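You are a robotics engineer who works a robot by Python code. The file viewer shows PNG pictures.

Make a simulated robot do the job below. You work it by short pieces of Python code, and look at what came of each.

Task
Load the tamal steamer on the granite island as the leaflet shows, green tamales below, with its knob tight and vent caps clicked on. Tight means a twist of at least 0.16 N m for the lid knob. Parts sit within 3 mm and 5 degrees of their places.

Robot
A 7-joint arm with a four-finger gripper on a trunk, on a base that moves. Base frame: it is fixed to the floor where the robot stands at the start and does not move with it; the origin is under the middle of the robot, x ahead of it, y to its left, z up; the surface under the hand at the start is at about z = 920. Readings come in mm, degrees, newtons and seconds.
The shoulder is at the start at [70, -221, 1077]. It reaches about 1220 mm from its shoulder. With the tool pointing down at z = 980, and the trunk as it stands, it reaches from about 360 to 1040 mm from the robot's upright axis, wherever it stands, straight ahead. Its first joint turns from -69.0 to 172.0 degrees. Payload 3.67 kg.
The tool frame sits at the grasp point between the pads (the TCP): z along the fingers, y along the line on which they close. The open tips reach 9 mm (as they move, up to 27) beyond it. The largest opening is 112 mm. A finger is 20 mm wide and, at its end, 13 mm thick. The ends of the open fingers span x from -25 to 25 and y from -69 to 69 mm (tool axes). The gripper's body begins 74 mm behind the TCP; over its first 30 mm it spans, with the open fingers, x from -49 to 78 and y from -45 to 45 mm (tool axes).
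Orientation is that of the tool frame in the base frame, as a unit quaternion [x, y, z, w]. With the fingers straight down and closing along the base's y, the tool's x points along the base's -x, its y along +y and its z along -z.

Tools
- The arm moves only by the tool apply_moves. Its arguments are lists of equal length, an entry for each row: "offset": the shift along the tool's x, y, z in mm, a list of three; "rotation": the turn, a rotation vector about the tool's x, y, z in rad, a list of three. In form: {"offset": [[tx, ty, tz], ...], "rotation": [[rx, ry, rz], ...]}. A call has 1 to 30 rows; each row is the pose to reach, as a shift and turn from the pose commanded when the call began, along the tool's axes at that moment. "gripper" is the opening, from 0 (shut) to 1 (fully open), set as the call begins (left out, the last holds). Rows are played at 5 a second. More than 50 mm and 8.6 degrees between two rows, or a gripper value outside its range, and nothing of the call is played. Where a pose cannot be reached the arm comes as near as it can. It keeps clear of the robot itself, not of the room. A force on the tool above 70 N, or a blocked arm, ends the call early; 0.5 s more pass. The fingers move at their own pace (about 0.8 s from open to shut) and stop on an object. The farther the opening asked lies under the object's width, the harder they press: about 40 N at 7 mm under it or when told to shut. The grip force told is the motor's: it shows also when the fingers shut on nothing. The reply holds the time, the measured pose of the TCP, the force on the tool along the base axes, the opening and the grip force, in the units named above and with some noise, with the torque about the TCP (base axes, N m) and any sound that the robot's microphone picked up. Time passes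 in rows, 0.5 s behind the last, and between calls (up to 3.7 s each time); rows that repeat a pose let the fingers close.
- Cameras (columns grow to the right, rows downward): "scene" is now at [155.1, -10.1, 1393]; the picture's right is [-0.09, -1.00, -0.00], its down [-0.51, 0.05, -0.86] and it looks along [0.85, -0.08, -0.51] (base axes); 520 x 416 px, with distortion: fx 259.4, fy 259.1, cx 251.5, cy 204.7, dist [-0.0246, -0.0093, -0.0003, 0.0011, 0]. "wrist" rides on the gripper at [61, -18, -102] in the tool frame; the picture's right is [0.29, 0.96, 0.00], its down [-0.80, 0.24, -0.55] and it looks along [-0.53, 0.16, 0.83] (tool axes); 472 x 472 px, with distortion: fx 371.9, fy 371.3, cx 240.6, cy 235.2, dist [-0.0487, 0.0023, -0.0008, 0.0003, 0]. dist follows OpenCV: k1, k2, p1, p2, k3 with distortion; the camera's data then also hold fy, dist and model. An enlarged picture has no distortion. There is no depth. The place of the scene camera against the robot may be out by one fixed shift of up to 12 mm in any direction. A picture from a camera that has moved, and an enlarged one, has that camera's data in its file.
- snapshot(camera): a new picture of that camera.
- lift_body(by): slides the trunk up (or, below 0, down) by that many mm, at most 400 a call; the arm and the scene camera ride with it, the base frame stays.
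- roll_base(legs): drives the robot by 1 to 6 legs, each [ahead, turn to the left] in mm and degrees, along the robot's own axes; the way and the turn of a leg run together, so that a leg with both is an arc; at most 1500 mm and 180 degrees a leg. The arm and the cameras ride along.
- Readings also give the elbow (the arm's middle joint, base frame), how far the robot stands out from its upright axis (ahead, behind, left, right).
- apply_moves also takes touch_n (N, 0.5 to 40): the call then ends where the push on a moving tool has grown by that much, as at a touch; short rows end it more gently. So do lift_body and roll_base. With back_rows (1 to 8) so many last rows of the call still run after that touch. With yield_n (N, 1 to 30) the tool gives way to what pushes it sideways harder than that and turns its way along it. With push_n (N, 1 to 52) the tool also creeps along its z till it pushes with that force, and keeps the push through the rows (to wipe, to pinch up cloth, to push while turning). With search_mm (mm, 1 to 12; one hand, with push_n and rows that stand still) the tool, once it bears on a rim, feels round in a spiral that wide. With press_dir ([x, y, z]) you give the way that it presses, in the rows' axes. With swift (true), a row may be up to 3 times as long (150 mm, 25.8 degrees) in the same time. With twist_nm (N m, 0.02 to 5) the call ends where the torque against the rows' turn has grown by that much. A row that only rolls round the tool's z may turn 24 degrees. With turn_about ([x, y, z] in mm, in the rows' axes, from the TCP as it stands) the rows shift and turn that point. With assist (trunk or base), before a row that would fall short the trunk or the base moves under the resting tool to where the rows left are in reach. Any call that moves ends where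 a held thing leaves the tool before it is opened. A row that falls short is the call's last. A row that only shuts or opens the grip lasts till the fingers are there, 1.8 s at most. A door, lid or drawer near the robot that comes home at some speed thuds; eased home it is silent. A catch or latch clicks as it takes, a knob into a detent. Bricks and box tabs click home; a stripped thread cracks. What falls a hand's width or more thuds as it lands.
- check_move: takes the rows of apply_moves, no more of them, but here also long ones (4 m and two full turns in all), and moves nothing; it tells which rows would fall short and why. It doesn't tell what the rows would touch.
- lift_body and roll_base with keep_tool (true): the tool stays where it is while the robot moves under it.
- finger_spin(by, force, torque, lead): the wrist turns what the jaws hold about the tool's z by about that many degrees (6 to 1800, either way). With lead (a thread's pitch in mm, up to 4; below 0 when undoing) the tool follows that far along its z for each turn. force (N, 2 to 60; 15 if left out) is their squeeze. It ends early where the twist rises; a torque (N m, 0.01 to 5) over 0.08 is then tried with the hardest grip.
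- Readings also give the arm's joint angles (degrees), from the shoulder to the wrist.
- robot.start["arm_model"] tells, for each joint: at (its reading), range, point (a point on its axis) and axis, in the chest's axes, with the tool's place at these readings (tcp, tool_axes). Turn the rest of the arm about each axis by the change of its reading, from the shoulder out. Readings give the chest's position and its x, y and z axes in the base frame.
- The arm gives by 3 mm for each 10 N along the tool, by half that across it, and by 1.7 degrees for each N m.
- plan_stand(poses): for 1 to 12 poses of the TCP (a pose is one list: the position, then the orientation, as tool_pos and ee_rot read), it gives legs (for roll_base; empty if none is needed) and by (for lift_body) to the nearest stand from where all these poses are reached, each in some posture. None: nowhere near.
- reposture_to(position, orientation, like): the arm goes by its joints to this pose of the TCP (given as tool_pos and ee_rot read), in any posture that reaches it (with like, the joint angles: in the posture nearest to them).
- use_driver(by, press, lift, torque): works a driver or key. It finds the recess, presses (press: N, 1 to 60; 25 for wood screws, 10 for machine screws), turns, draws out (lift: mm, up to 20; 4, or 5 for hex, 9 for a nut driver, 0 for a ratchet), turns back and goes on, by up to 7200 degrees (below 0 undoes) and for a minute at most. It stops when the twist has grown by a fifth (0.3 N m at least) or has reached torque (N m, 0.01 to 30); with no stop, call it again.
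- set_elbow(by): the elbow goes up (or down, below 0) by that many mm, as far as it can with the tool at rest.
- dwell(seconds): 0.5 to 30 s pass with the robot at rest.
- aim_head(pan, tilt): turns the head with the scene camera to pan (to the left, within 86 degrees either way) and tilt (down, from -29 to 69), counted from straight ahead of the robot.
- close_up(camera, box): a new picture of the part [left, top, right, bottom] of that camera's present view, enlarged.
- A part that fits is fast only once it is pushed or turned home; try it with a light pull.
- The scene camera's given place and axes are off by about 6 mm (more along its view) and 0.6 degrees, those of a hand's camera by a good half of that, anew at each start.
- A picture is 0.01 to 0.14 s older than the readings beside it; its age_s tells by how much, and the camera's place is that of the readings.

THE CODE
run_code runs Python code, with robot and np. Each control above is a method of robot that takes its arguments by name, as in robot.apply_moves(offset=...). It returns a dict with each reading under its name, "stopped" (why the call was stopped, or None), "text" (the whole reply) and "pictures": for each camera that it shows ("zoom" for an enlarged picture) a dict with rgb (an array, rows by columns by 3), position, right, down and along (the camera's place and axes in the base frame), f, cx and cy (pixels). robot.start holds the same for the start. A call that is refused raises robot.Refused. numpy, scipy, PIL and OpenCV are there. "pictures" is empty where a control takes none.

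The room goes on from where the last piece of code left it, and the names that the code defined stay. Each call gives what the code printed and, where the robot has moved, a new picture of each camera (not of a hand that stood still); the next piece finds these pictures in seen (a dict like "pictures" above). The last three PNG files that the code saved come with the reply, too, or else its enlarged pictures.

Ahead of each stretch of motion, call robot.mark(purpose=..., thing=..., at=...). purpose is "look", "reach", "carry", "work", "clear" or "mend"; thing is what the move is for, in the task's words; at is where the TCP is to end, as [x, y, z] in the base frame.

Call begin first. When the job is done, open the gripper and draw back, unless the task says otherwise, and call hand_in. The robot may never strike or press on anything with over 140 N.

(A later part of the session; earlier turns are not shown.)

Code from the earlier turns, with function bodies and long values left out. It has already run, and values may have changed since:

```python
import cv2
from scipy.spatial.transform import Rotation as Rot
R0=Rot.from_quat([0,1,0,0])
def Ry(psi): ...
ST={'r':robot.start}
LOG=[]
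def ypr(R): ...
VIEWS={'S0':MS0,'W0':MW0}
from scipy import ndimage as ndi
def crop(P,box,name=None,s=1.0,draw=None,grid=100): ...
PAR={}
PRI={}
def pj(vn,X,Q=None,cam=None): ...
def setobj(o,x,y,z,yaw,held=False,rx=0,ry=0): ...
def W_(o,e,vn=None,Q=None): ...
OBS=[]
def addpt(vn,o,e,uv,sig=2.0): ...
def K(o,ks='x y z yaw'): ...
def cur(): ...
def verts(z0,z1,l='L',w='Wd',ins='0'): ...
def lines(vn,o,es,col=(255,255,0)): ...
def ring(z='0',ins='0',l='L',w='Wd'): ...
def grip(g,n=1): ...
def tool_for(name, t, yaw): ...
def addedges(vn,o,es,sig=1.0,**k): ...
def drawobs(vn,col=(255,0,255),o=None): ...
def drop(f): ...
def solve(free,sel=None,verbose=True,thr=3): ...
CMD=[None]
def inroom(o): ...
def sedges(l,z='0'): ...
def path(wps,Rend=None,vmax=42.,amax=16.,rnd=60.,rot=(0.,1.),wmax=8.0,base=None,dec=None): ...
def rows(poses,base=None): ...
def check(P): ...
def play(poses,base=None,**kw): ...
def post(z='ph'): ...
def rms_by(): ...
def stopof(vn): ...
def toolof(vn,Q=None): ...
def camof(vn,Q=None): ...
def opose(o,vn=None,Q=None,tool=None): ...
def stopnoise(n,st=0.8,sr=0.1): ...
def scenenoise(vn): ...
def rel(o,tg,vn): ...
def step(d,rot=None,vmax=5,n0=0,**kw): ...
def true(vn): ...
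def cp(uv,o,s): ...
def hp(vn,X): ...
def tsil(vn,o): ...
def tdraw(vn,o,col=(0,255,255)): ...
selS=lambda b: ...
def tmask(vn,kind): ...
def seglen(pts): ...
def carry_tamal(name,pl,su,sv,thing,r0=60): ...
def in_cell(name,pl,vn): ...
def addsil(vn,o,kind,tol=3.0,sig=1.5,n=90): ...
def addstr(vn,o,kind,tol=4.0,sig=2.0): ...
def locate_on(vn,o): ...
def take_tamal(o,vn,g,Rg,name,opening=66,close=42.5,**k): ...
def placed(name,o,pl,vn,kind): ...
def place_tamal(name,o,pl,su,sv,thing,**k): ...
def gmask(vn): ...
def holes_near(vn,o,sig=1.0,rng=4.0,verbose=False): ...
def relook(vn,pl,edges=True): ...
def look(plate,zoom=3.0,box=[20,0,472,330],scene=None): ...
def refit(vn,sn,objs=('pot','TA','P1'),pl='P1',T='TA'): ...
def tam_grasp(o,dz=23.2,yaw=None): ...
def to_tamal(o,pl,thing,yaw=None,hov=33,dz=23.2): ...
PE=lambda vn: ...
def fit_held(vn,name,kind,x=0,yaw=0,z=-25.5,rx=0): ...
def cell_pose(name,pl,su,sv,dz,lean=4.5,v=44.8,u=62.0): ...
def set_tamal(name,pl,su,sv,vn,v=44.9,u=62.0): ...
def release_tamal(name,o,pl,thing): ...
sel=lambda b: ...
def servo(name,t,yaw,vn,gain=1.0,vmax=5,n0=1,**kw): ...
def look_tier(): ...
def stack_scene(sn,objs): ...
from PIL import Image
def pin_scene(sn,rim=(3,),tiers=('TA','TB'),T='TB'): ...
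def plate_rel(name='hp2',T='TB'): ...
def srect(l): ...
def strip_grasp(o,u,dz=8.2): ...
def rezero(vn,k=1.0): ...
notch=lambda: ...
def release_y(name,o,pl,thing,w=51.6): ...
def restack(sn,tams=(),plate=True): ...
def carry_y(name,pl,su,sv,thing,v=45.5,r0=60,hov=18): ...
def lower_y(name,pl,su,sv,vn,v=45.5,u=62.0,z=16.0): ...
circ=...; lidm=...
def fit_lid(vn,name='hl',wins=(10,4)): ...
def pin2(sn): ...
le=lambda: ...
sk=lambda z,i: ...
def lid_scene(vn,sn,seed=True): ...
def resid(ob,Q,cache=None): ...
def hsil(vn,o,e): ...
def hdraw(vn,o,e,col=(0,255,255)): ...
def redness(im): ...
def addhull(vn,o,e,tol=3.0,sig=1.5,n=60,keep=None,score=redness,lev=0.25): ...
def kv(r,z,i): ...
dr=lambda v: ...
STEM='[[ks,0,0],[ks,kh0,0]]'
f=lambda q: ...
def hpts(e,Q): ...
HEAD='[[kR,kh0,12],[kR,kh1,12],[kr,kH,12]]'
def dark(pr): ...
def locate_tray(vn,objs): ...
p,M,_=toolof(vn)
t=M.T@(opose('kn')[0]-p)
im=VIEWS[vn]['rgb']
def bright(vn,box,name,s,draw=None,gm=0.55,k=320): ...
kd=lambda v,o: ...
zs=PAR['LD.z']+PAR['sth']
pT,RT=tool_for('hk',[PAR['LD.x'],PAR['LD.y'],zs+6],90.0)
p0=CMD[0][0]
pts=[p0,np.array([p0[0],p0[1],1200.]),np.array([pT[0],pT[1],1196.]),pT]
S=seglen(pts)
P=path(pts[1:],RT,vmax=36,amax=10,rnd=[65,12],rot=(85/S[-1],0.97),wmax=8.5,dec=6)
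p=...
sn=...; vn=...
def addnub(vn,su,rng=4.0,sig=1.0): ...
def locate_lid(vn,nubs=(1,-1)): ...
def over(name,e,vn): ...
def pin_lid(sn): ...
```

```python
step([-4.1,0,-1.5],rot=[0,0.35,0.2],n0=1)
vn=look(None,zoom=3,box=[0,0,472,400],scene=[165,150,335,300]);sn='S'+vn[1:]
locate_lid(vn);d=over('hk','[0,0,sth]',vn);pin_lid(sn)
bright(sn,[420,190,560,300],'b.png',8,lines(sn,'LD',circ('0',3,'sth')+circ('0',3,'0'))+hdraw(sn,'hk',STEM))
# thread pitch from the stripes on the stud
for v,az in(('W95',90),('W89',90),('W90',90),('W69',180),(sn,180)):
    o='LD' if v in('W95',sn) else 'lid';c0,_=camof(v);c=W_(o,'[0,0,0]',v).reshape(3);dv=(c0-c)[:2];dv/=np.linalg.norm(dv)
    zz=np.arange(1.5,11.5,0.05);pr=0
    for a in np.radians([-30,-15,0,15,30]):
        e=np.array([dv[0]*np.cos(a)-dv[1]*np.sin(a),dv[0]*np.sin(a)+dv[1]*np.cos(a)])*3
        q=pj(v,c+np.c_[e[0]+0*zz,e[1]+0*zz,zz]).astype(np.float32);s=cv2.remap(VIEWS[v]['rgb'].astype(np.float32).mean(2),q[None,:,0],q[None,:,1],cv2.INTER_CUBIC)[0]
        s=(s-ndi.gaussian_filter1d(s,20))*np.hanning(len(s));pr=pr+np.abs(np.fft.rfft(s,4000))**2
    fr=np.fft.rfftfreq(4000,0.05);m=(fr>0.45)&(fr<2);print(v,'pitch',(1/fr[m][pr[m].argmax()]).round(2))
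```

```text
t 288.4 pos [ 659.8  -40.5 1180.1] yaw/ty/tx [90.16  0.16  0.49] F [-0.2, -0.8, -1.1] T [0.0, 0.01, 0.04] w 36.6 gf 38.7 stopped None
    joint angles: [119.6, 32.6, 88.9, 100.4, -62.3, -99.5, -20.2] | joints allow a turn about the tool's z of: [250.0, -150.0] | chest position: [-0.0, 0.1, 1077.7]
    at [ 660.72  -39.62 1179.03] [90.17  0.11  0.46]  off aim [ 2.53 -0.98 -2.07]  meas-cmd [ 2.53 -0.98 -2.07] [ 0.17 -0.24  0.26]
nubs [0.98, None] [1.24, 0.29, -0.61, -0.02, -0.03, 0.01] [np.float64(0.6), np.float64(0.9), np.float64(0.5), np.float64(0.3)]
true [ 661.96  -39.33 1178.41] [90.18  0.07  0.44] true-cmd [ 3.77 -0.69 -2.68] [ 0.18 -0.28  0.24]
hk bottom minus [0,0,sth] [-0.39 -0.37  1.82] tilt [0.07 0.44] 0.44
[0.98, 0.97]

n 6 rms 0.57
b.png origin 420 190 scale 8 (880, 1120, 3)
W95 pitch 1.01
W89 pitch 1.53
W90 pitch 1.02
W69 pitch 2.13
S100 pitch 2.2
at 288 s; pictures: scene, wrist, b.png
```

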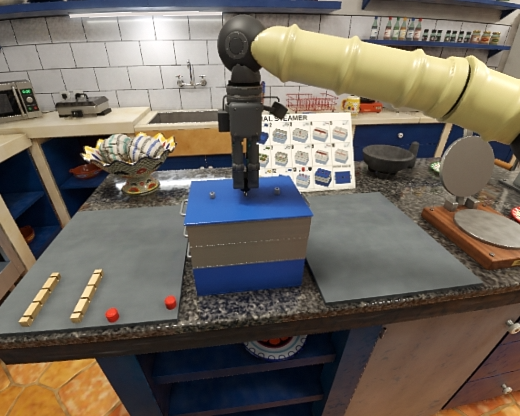

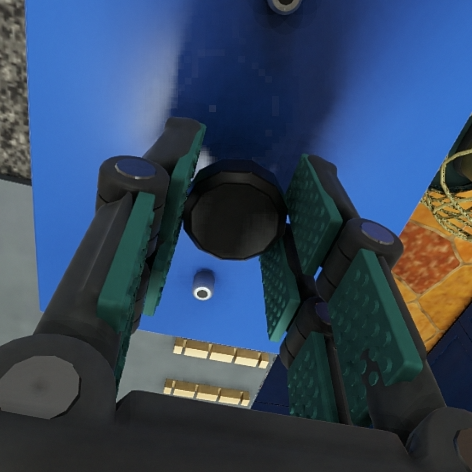

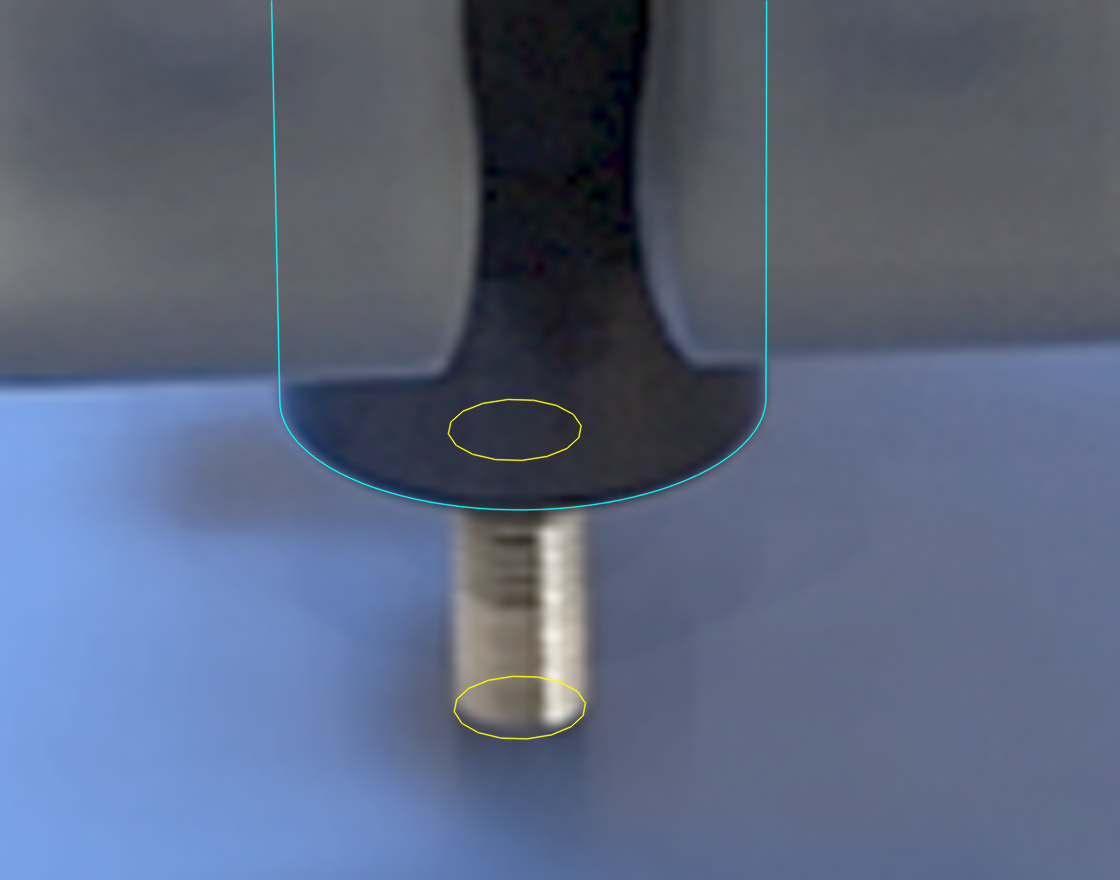

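```python
step([0.3,0.2,-14],rot=[0,0,-0.15],n0=1,vmax=2,touch_n=4)
vn=look(None,zoom=3,box=[0,0,472,400],scene=[165,150,335,300]);sn='S'+vn[1:]
locate_lid(vn);d=over('hk','[0,0,sth]',vn);pin_lid(sn)
bright(sn,[420,190,560,300],'b.png',8,lines(sn,'LD',circ('0',3,'sth')+circ('0',3,'0'))+hdraw(sn,'hk',STEM))
print(ST['r']['text'])
```

```text
t 290.1 pos [ 661.1  -39.7 1169.2] yaw/ty/tx [90.16 -0.08  0.41] F [1.1, -2.1, 3.7] T [-0.09, 0.0, 0.02] w 36.6 gf 39.4 stopped None
    joint angles: [119.3, 32.8, 88.1, 101.2, -62.9, -98.5, -20.0] | joints allow a turn about the tool's z of: [250.0, -150.0] | chest position: [-0.2, -0.0, 1077.7]
    at [ 660.46  -38.72 1168.6 ] [90.2  -0.05  0.3 ]  off aim [ 1.97 -0.28  1.51]  meas-cmd [ 1.97 -0.28  1.51] [ 0.2  -0.4   0.25]
nubs [0.98, None] [1.91, -0.16, -1.74, -0.05, -0.02, -0.03] [np.float64(0.8), np.float64(1.3), np.float64(0.7), np.float64(0.5)]
true [ 662.37  -38.88 1166.87] [90.17 -0.06  0.25] true-cmd [ 3.88 -0.44 -0.23] [ 0.17 -0.41  0.2 ]
hk bottom minus [0,0,sth] [ 0.12 -0.06 -9.73] tilt [-0.06  0.25] 0.26
[0.98, 0.96]

n 6 rms 0.63
b.png origin 420 190 scale 8 (880, 1120, 3)
time_s: 290.1
tool_pos: [661.1, -39.7, 1169.2]
ee_rot: [0.708, -0.706, -0.002, -0.003]
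force: [1.1, -2.1, 3.7]
torque: [-0.09, 0.0, 0.02]
width: 36.6
grasp_force: 39.4
joint angles: [119.3, 32.8, 88.1, 101.2, -62.9, -98.5, -20.0]
elbow: [469.7, -470.3, 1298.8]
joints allow a turn about the tool's z of: [250.0, -150.0]
trunk travel left (down, up): [-527.0, 313.0]
robot x, y, heading: [-0.4, -2.1, -0.1]
stands out: [715.0, 280.0, 300.0, 550.0]
chest position: [-0.2, -0.0, 1077.7]
chest axes: [[1.0, -0.0001, 0.0], [0.0001, 1.0, 0.0004], [0.0, -0.0004, 1.0]]
head pan, tilt: [-5.4, 30.9]
at 290 s; pictures: scene, wrist, b.png
```

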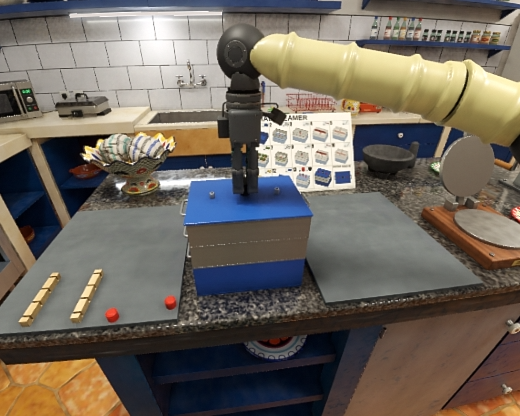

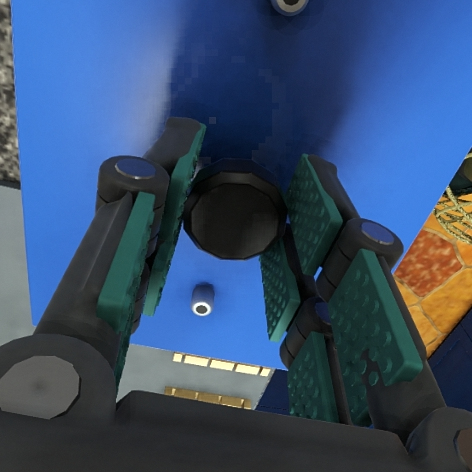

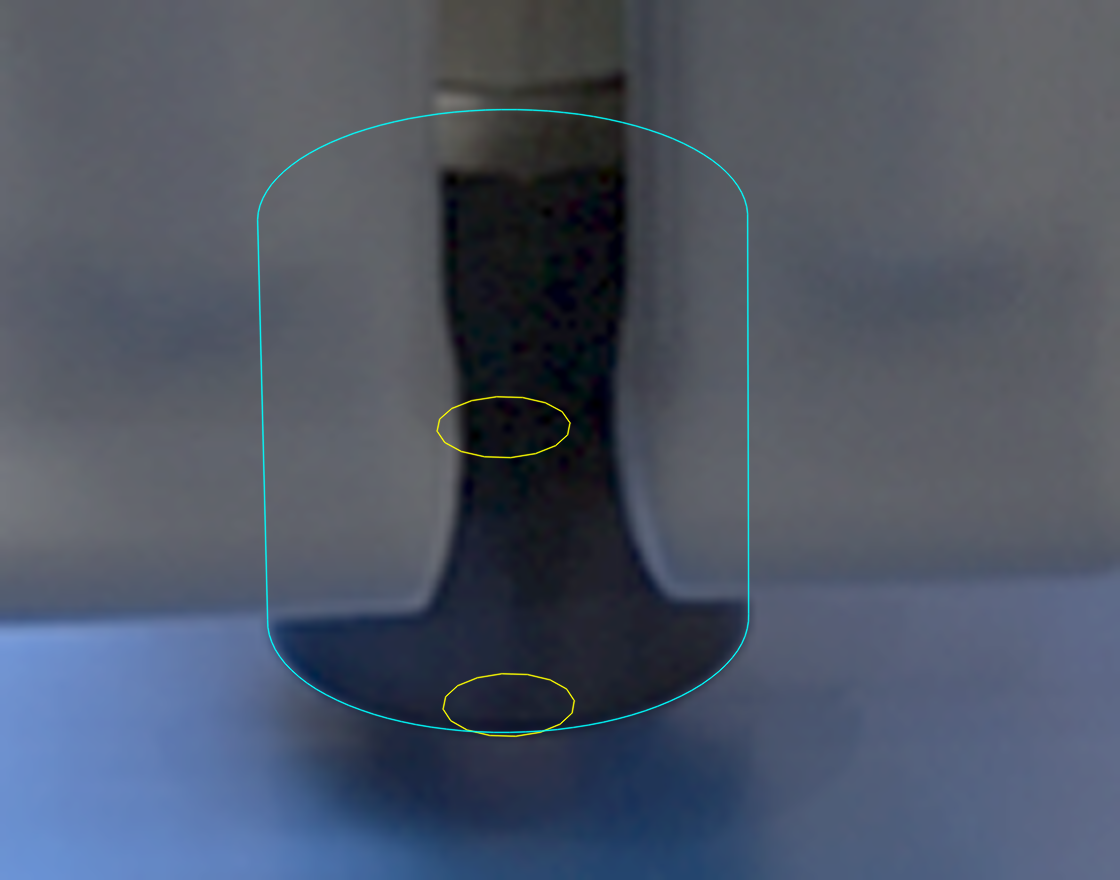

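```python
robot.mark(purpose='work',thing='lid knob',at=(CMD[0][0]-[0,0,4]).tolist())
r=robot.finger_spin(by=1800,force=15,torque=0.24,lead=1.0);ST['r']=r;print(r['text'])
p,R=cur();print(p,ypr(R))
vn=look(None,zoom=3,box=[0,0,472,400],scene=[165,150,335,300]);sn='S'+vn[1:]
crop(VIEWS[vn],[0,0,2000,2000],'a.png',0.7,lines(vn,'LD',lidm()))
bright(sn,[330,90,650,340],'b.png',4,gm=0.7,k=300)
```

```text
time_s: 348.4
tool_pos: [661.4, -35.4, 1168.5]
ee_rot: [0.939, 0.344, 0.003, 0.001]
force: [0.4, -0.7, 1.0]
mean force: [-0.06, 0.3, -0.54]
torque: [0.0, 0.0, 0.0]
width: 53.7
grasp_force: 0.0
joint angles: [167.4, -13.4, 9.0, 101.1, 12.0, -64.3, 146.5]
elbow: [215.1, -96.3, 1563.5]
trunk travel left (down, up): [-527.0, 313.0]
robot x, y, heading: [-0.4, -2.1, -0.1]
stands out: [716.0, 280.0, 300.0, 303.0]
chest position: [0.3, -1.5, 1080.2]
chest axes: [[1.0, 0.0, -0.0002], [0.0, 1.0, 0.0003], [0.0002, -0.0003, 1.0]]
head pan, tilt: [-5.4, 30.9]
fingers rolled: 951.0
strokes: 6
[ 661.12  -34.49 1169.25] [-139.66   -0.18   -0.07]
a.png origin 0 0 scale 0.7 (876, 1032, 3)
b.png origin 330 90 scale 4 (1000, 1280, 3)
at 348 s; pictures: scene, wrist, a.png, b.png
```

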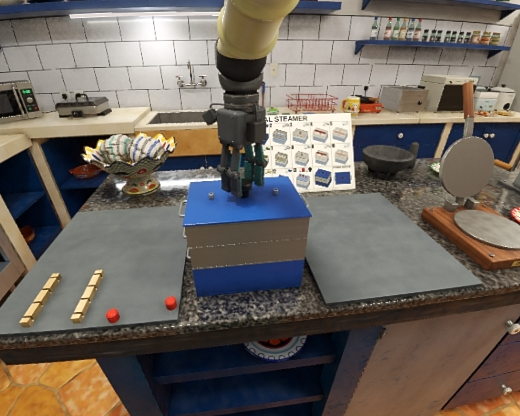

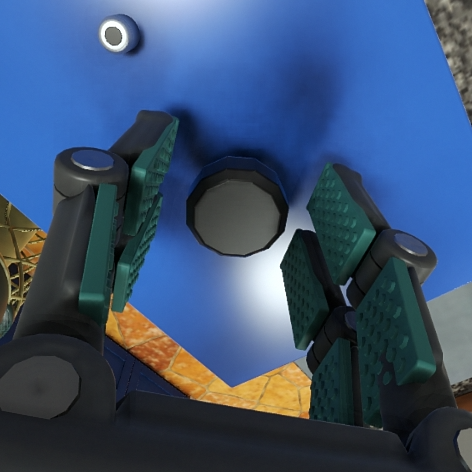

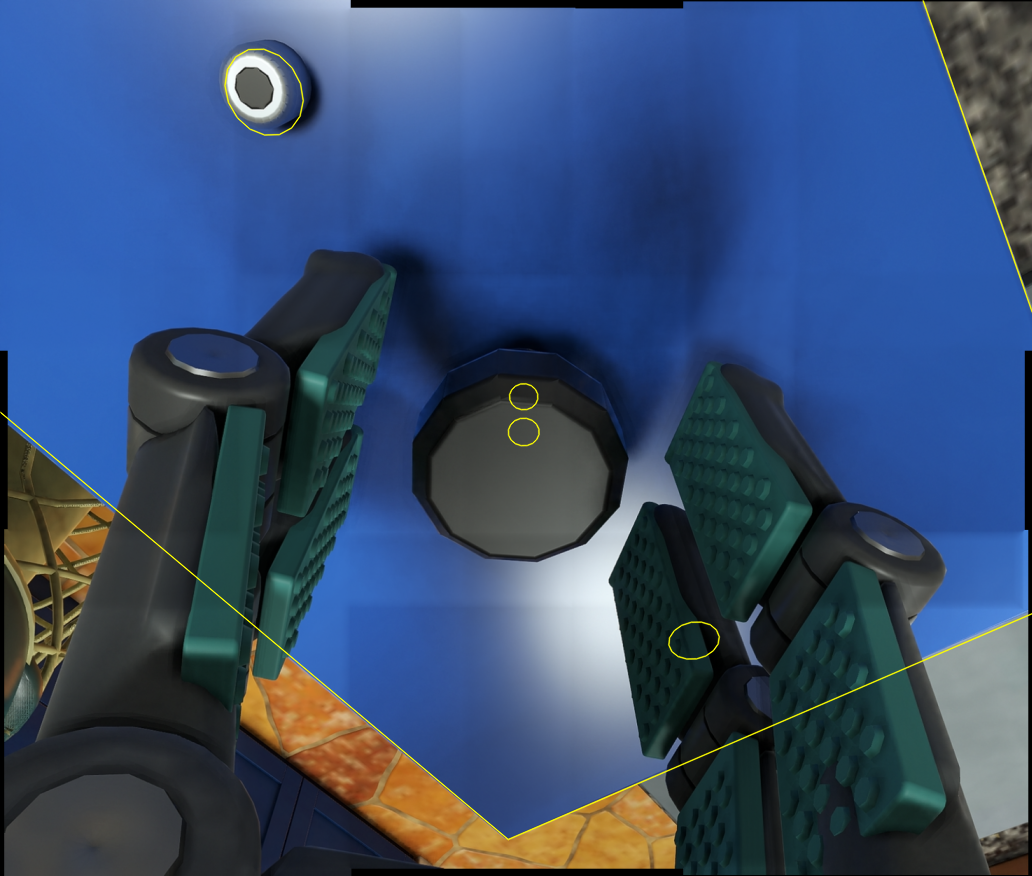

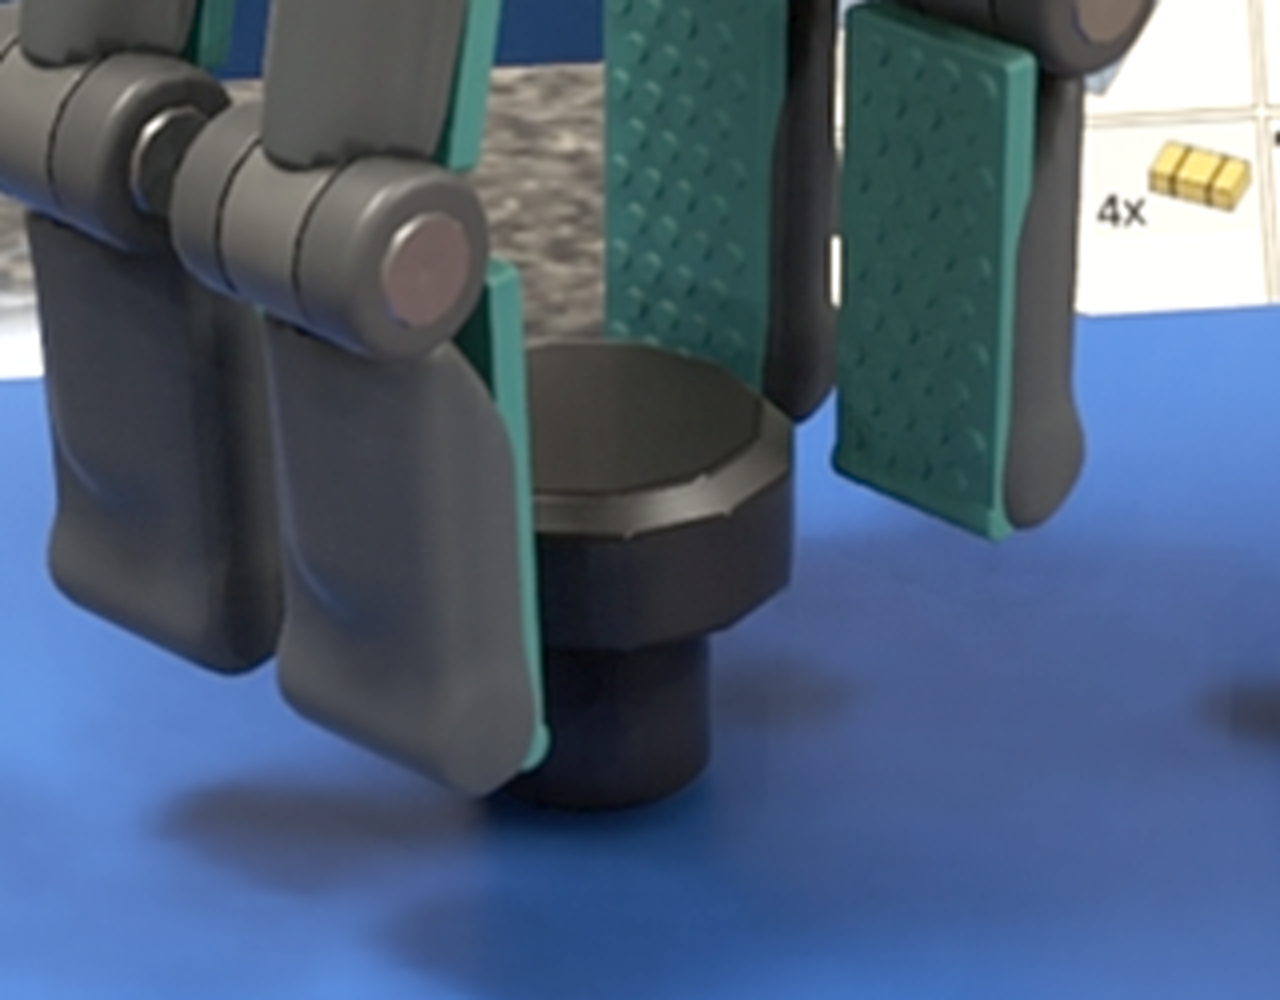

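```python
print(r['stopped'],[k for k in r if k not in LOG[-1]])
print({k:round(PAR[k],2) for o in('pot','TA','TB','LD') for k in K(o)})
def stack_all(sn,lid=True):
    pin2(sn)
    for o in('TA','TB'):
        for k in K(o):PRI[k]=(PAR[k] if k[-1]!='z' else {'TA':1058.45,'TB':1114.03}[o],dict(x=1,y=3,z=0.1,w=0.4)[k[-1]])
        for win in(12,4):
            addedges(sn,o,verts('0','-Ht')[::3],win=win,minlen=60,tr=(0.2,0.85));solve(K(o),lambda b:b['vn']==sn and b['o']==o,verbose=False)
        rel(o,'pot',sn)
    for k,s in dict(x=2,y=3,z=0.3,yaw=1,rx=0.3,ry=0.3).items():PRI['LD.'+k]=(dict(z=1119.45,rx=0,ry=0).get(k,PAR['LD.'+k]),s)
    sel=lambda b:b['o']=='LD' and b['vn']==sn
    print([addnub(sn,s,rng=6,sig=0.7) for s in(1,-1)]);solve(K('LD','x y yaw'),sel,verbose=False)
    for win in(5,2.5):
        addedges(sn,'LD',le(),win=win,minlen=100,tr=(0.05,0.95));solve(K('LD','x y z yaw rx ry'),sel,verbose=win<3)
    rel('LD','TB',sn);rel('LD','pot',sn)
stack_all(sn)
crop(VIEWS[sn],[40,80,980,960],'b.png',1.35,drawobs(sn))
```

```text
None ['mean force', 'fingers rolled', 'strokes', 'pictures']
{'pot.x': 662.26, 'pot.y': -37.71, 'pot.z': 1002.97, 'pot.yaw': 91.97, 'TA.x': 661.54, 'TA.y': -38.13, 'TA.z': 1058.45, 'TA.yaw': 91.92, 'TB.x': 661.8, 'TB.y': -39.19, 'TB.z': 1114.11, 'TB.yaw': 91.98, 'LD.x': 661.41, 'LD.y': -38.16, 'LD.z': 1119.48, 'LD.yaw': 92.08}

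n 4 rms 0.87
scene [0.71, -0.24, -1.4, -0.03, -0.0, 0.01]
TA minus pot [-0.72  0.12 55.48] [-0.07  0.   -0.  ]
TB minus pot [ -1.36   0.9  111.06] [-0.15  0.   -0.  ]
[0.98, 0.97]
LD.x=662.37±0.35  LD.y=-36.48±0.10  LD.z=1119.60±0.18  LD.yaw=92.26±0.12  LD.rx=-0.00±0.09  LD.ry=-0.09±0.07
n 6 rms 0.48
LD minus TB [1.48 0.33 5.57] [ 0.43 -0.09 -0.  ]
LD minus pot [  0.11   1.23 116.63] [ 0.29 -0.09 -0.  ]
b.png origin 40 80 scale 1.35 (1120, 1269, 3)
at 348 s; pictures: b.png
```

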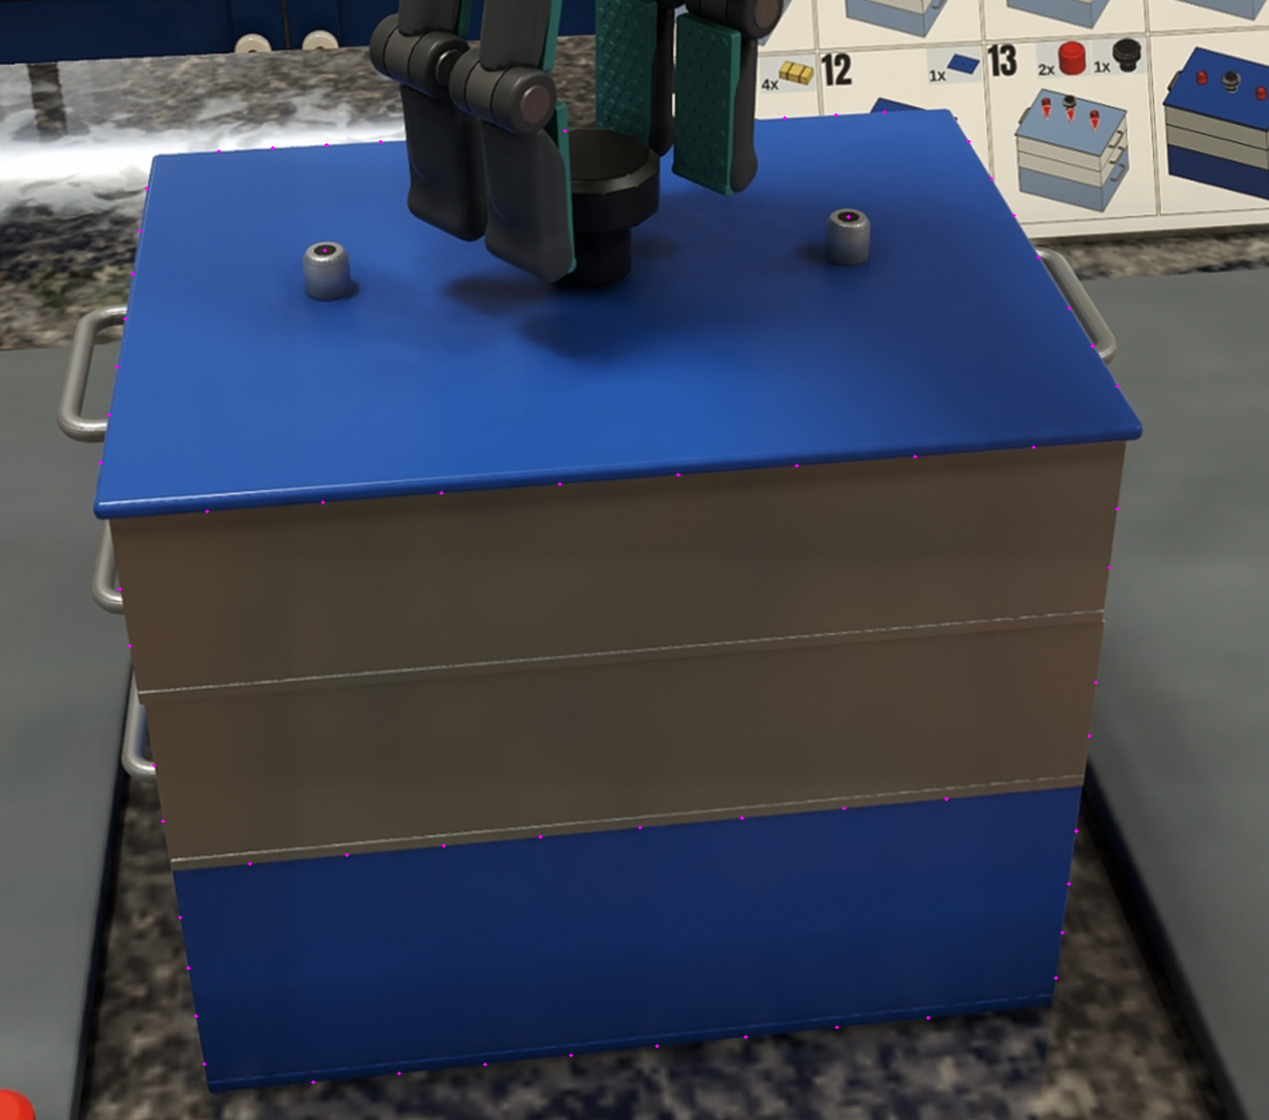

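```python
locate_lid(vn)
setobj('KN',PAR['LD.x'],PAR['LD.y'],PAR['LD.z']+2,0)
def fit_knob(vn,sn):
    PAR['KN.x'],PAR['KN.y']=PAR['LD.x'],PAR['LD.y'];drop(lambda b:b['o']=='KN')
    for k,s in dict(x=0.3,y=0.3,z=3,yaw=10).items():PRI['KN.'+k]=(PAR['KN.'+k],s)
    notblue=lambda pr:(0.30-(pr[:,2]-pr[:,0])/(pr.sum(1)+30))
    best=None
    for y0 in(0,10,20):
        PAR['KN.yaw']=y0;PRI['KN.yaw']=(y0,10)
        for tol in(2.5,1.2):
            addhull(vn,'KN',HEAD,tol=tol,sig=2,score=dark,lev=0,n=96);solve(K('KN'),lambda b:b['o']=='KN' and b['vn']==vn,verbose=False)
        e=np.median(np.abs(resid([b for b in OBS if b['o']=='KN'][0],PAR)))
        if best is None or e<best[0]:best=(e,{k:PAR[k] for k in K('KN')})
    PAR.update(best[1]);addhull(vn,'KN',HEAD,tol=1.0,sig=2,score=dark,lev=0,n=96)
    solve(K('KN'),lambda b:b['o']=='KN',thr=99);print('knob above lid',PAR['KN.z']-PAR['LD.z'],'yaw',PAR['KN.yaw']%30)
fit_knob(vn,sn)
a=bright(sn,[420,160,560,310],None,4.5,hdraw(sn,'KN',STEM)+kd(sn,'KN'),gm=0.7,k=300)
b=bright(vn,[570,470,910,820],None,1.93,kd(vn,'KN')+drawobs(vn),gm=0.7,k=300)
Image.fromarray(np.hstack([a[:670],b[:670]])).save('a.png')
```

```text
nubs [0.91, None] [1.02, 0.45, -1.43, -0.05, -0.08, -0.02] [np.float64(0.3), np.float64(0.5), np.float64(2.0), np.float64(1.7)]
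true [ 662.14  -34.04 1167.82] [-139.67   -0.26   -0.12] true-cmd [3.65 4.4  0.72] [-229.67   -0.61   -0.17]
KN.x=662.23±0.12  KN.y=-36.40±0.16  KN.z=1121.14±0.32  KN.yaw=6.10±0.80
n 1 rms 6.71
knob above lid 1.543352703779874 yaw 6.1024907102993335
at 348 s; pictures: a.png
```

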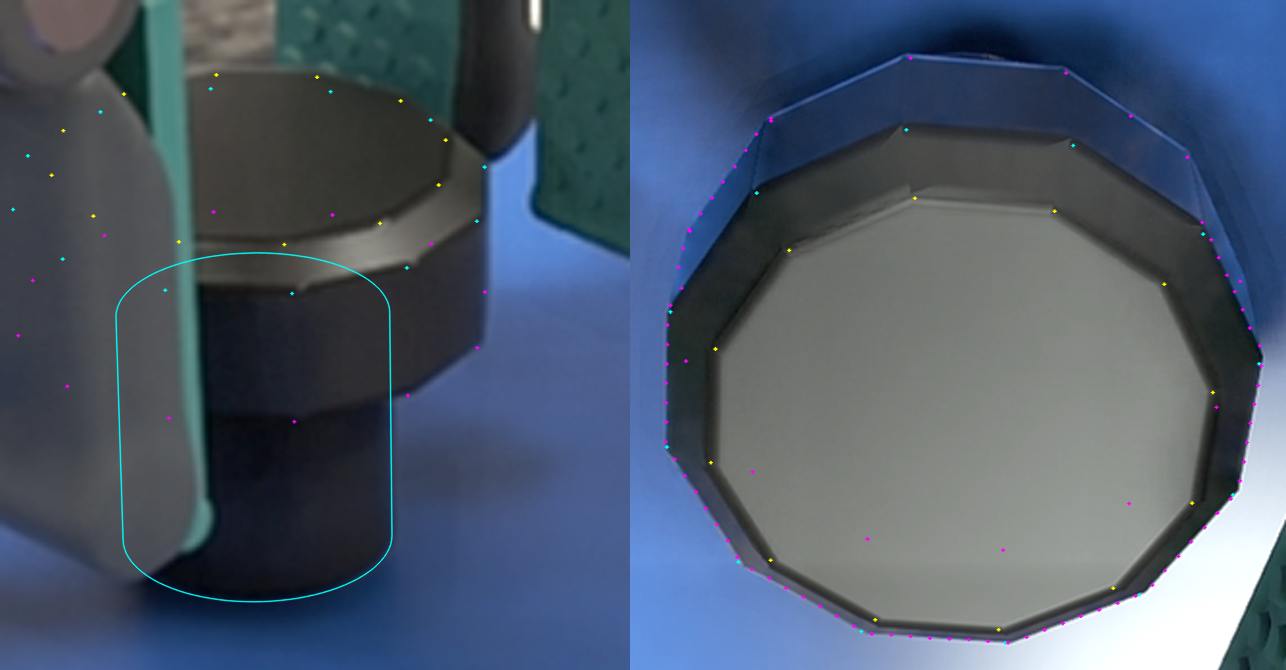

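```python
def set_cmd(vn):
    p,M,_=toolof(vn);Rt=Rot.from_matrix(M)*R0;CMD[0]=(p.copy(),Rt)
def windback(psi,target,wmax=23.0):
    p0,Rc=CMD[0];a0=ypr(Rc)[0];da=(psi-a0)%360;n=int(np.ceil(da/wmax))+1
    w=np.ones(n);w[0]=w[-1]=0.5;u=np.cumsum(w)/w.sum()
    P=[(p0+(np.array(target)-p0)*ui,Rc*Rot.from_rotvec([0,0,-np.radians(da*ui)])) for ui in u]
    return P
set_cmd(vn);print(CMD[0][0],ypr(CMD[0][1]))
tgt=np.array([PAR['LD.x']-0.3,PAR['LD.y']-1.5,PAR['KN.z']+43.0])-(Ry(130)*R0.inv()).apply([PAR['hand.x'],PAR['hand.y'],0]);print(tgt)
P=windback(130,tgt)
if check(P):
    robot.mark(purpose='work',thing='lid knob',at=tgt.tolist());play(P)
    vn=look(None,zoom=3,box=[0,0,472,400],scene=[165,150,335,300]);sn='S'+vn[1:];locate_lid(vn);print(ST['r']['elbow'])
    crop(VIEWS[vn],[0,0,2000,2000],'a.png',0.7,lines(vn,'LD',lidm())+drawobs(vn))
```

```text
[ 662.14  -34.04 1167.82] [-139.67   -0.26   -0.12]
[ 663.05  -37.78 1164.14]
13 rows: would fall short: row 9, 10, 11, 12, 13 (row 9: the arm would meet the robot's body; short by 0.0 mm and 143.0 degrees; another posture of the arm reaches the last pose; with assist the robot looks for a place from which the rows are in reach)
at 348 s; pictures: scene, wrist
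```

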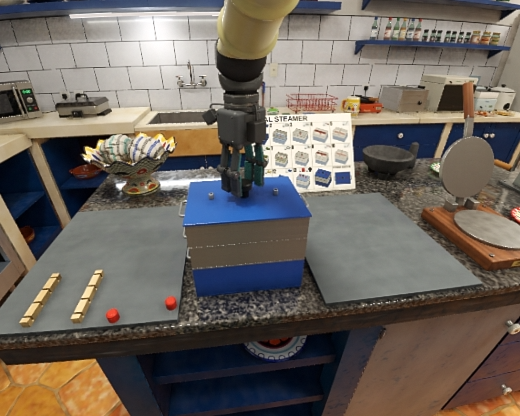

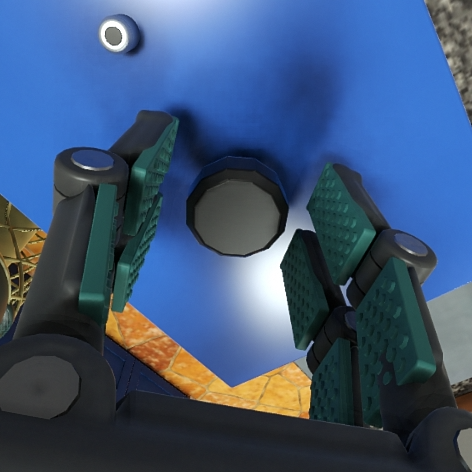

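```python
def rows(poses,base=None):
    p0,Rc=base or CMD[0];rv=[];last=np.zeros(3)
    for p,R in poses:
        v=(Rc.inv()*R).as_rotvec();n=np.linalg.norm(v)
        if n>1e-6:
            w=v-2*np.pi*v/n
            if np.linalg.norm(w-last)<np.linalg.norm(v-last):v=w
        rv.append(v.tolist());last=v
    return [Rc.inv().apply(p-p0).tolist() for p,R in poses],rv
print(np.degrees(rows(P)[1])[:,2])
if check(P):
    robot.mark(purpose='work',thing='lid knob',at=tgt.tolist());play(P)
    vn=look(None,zoom=3,box=[0,0,472,400],scene=[165,150,335,300]);sn='S'+vn[1:];locate_lid(vn);print(ST['r']['elbow'])
    crop(VIEWS[vn],[0,0,2000,2000],'a.png',0.7,lines(vn,'LD',lidm())+drawobs(vn))
```

```text
[ -11.24  -33.71  -56.18  -78.66 -101.13 -123.6  -146.07 -168.55 -191.02 -213.49 -235.97 -258.44 -269.67]
13 rows: every row is in reach
t 351.3 pos [ 661.9  -37.8 1165.3] yaw/ty/tx [130.2   -0.15   0.06] F [-0.3, 0.1, 0.2] T [-0.02, 0.01, 0.01] w 53.7 gf 0.0 stopped None
    joint angles: [135.9, 29.4, 65.9, 101.4, -51.6, -84.9, -68.5] | joints allow a turn about the tool's z of: [270.0, -110.0] | chest position: [0.3, -1.5, 1080.0]
    at [ 662.91  -38.74 1164.21] [130.14  -0.08   0.14]  off aim [-0.15 -0.95  0.07]  meas-cmd [-0.15 -0.95  0.07] [0.14 0.18 0.26]
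nubs [None, 0.95] [0.97, -1.16, -0.57, -0.02, -0.09, -0.13] [np.float64(0.7), np.float64(0.7), np.float64(2.3)]
true [ 663.88  -39.9  1163.64] [130.01  -0.17   0.13] true-cmd [ 0.82 -2.11 -0.5 ] [0.01 0.09 0.24]
[406.2, -447.1, 1406.2]
a.png origin 0 0 scale 0.7 (876, 1032, 3)
at 351 s; pictures: scene, wrist, a.png
```

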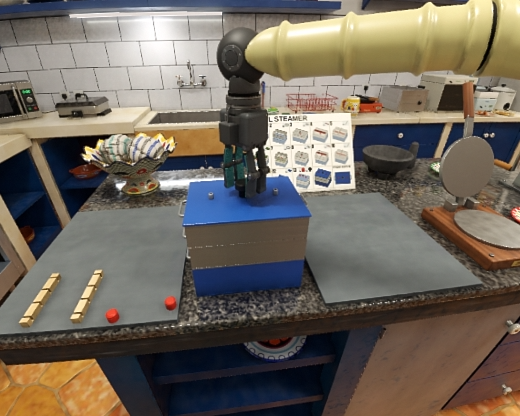

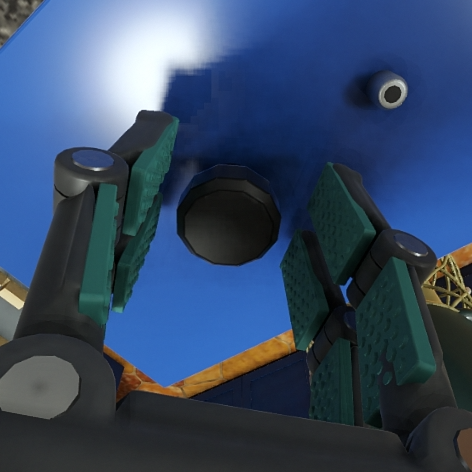

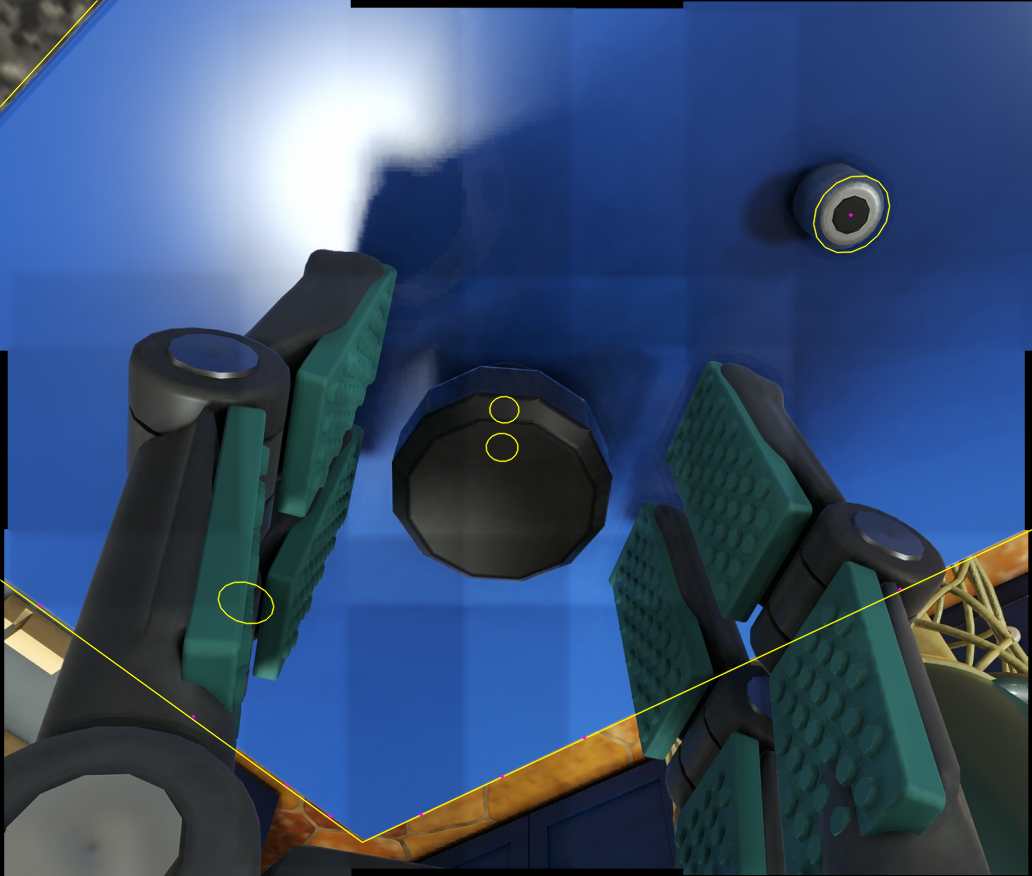

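```python
def padc(vn):
    p,M,_=toolof(vn);return p+M@[PAR['hand.x'],PAR['hand.y'],0]
print(padc(vn))
step([-0.5,2.5,0],n0=1)
vn=look(None,zoom=3,box=[0,0,472,400]);locate_lid(vn);print('pad centre minus lid centre',padc(vn)[:2]-opose('LD')[0][:2])
```

```text
[ 662.9   -40.09 1163.64]
t 351.9 pos [ 661.3  -36.1 1165.7] yaw/ty/tx [129.95  -0.15   0.06] F [-0.1, 0.1, -0.1] T [-0.02, 0.0, 0.02] w 53.7 gf 0.1 stopped None
    joint angles: [135.9, 29.2, 65.8, 101.4, -51.5, -84.7, -68.1] | joints allow a turn about the tool's z of: [270.0, -110.0] | chest position: [0.2, -1.4, 1080.0]
    at [ 660.95  -36.23 1163.4 ] [129.82  -0.11   0.15]  off aim [-1.61 -0.94 -0.75]  meas-cmd [-1.61 -0.94 -0.75] [-0.18  0.16  0.27]
nubs [None, 0.94] [2.16, -1.45, 0.16, 0.0, -0.08, -0.05] [np.float64(0.4), np.float64(1.3), np.float64(1.0)]
true [ 663.11  -37.67 1163.55] [129.77  -0.18   0.16] true-cmd [ 0.55 -2.39 -0.59] [-0.23  0.08  0.27]
pad centre minus lid centre [-0.25 -1.39]
at 352 s; pictures: scene, wrist, 2376_zoom.png, 2377_zoom.png, 2378_zoom.png
```

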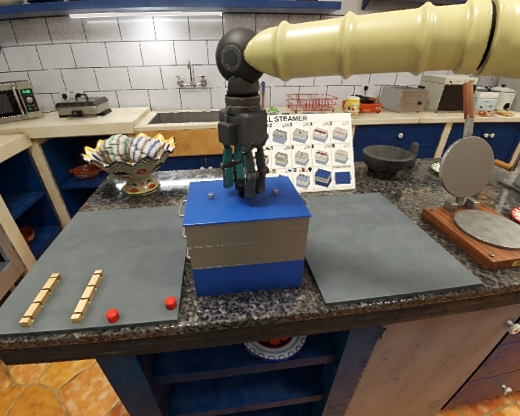

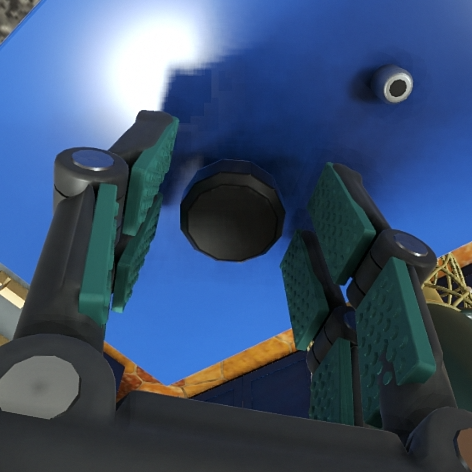

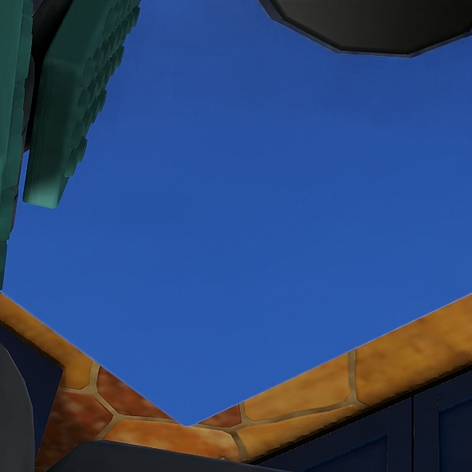

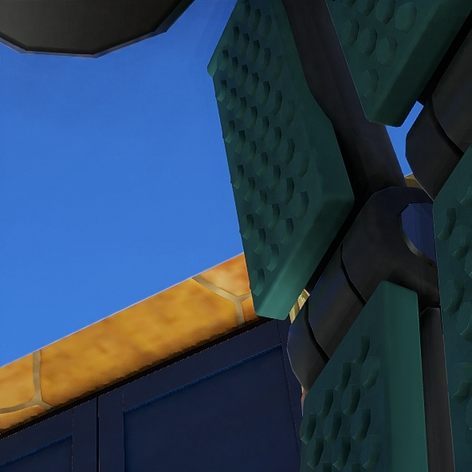

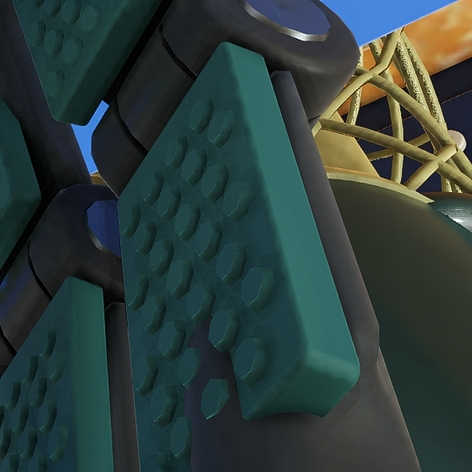

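```python
def spin(by,torque=0.24):
    r=robot.finger_spin(by=by,force=15,torque=torque,lead=1.0);ST['r']=r;LOG.append({k:v for k,v in r.items() if k!='pictures'})
    print('stopped:',r['stopped']);print({k:r[k] for k in r if k in('time_s','tool_pos','force','torque','width','joint angles','elbow','fingers rolled','strokes') or k not in LOG[-3] and k!='pictures'})
    vn=look(None,zoom=3,box=[0,0,472,400],scene=[165,150,335,300]);sn='S'+vn[1:]
    stack_all(sn);locate_lid(vn);print('pad centre minus lid centre',padc(vn)[:2]-opose('LD')[0][:2]);fit_knob(vn,sn)
    a=bright(sn,[420,160,560,310],None,4.5,hdraw(sn,'KN',STEM)+kd(sn,'KN'),gm=0.7,k=300)
    b=bright(vn,[570,470,910,820],None,1.93,kd(vn,'KN')+drawobs(vn),gm=0.7,k=300)
    Image.fromarray(np.hstack([a[:670],b[:670]])).save('a.png');return vn,sn,r
vn,sn,r=spin(220)
```

```text
stopped: None
{'time_s': 360.1, 'tool_pos': [663.0, -34.3, 1165.0], 'force': [-0.2, -0.6, 0.4], 'mean force': [-0.07, -0.19, -0.6], 'torque': [-0.02, 0.03, 0.01], 'width': 53.7, 'joint angles': [167.1, -13.7, 8.8, 101.0, 12.5, -64.4, 96.5], 'elbow': [218.3, -94.2, 1562.5], 'fingers rolled': 220.0, 'strokes': 2}

n 4 rms 0.91
scene [1.11, -0.19, -1.31, -0.03, 0.0, 0.01]
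TA minus pot [-0.76  0.18 55.48] [-0.07  0.   -0.  ]
TB minus pot [ -1.58   0.97 111.06] [-0.17  0.   -0.  ]
[0.98, 0.97]
LD.x=663.19±0.35  LD.y=-35.81±0.10  LD.z=1119.63±0.18  LD.yaw=92.19±0.12  LD.rx=-0.03±0.09  LD.ry=-0.11±0.07
n 6 rms 0.39
LD minus TB [2.51 0.93 5.6 ] [ 0.39 -0.11 -0.03]
LD minus pot [  0.93   1.91 116.66] [ 0.21 -0.11 -0.03]
nubs [None, 0.96] [0.81, -1.18, -1.24, 0.01, -0.01, -0.02] [np.float64(0.4), np.float64(0.1), np.float64(0.6), np.float64(0.4)]
true [ 662.31  -34.32 1164.27] [-90.03  -0.02   0.1 ] true-cmd [-0.24  0.96  0.13] [-220.03    0.24    0.22]
pad centre minus lid centre [0.01 1.  ]
KN.x=663.06±0.05  KN.y=-35.64±0.15  KN.z=1120.82±0.25  KN.yaw=36.98±0.68
n 1 rms 8.56
knob above lid 1.187176288913406 yaw 6.984214394859109
at 360 s; pictures: scene, wrist, a.png
```

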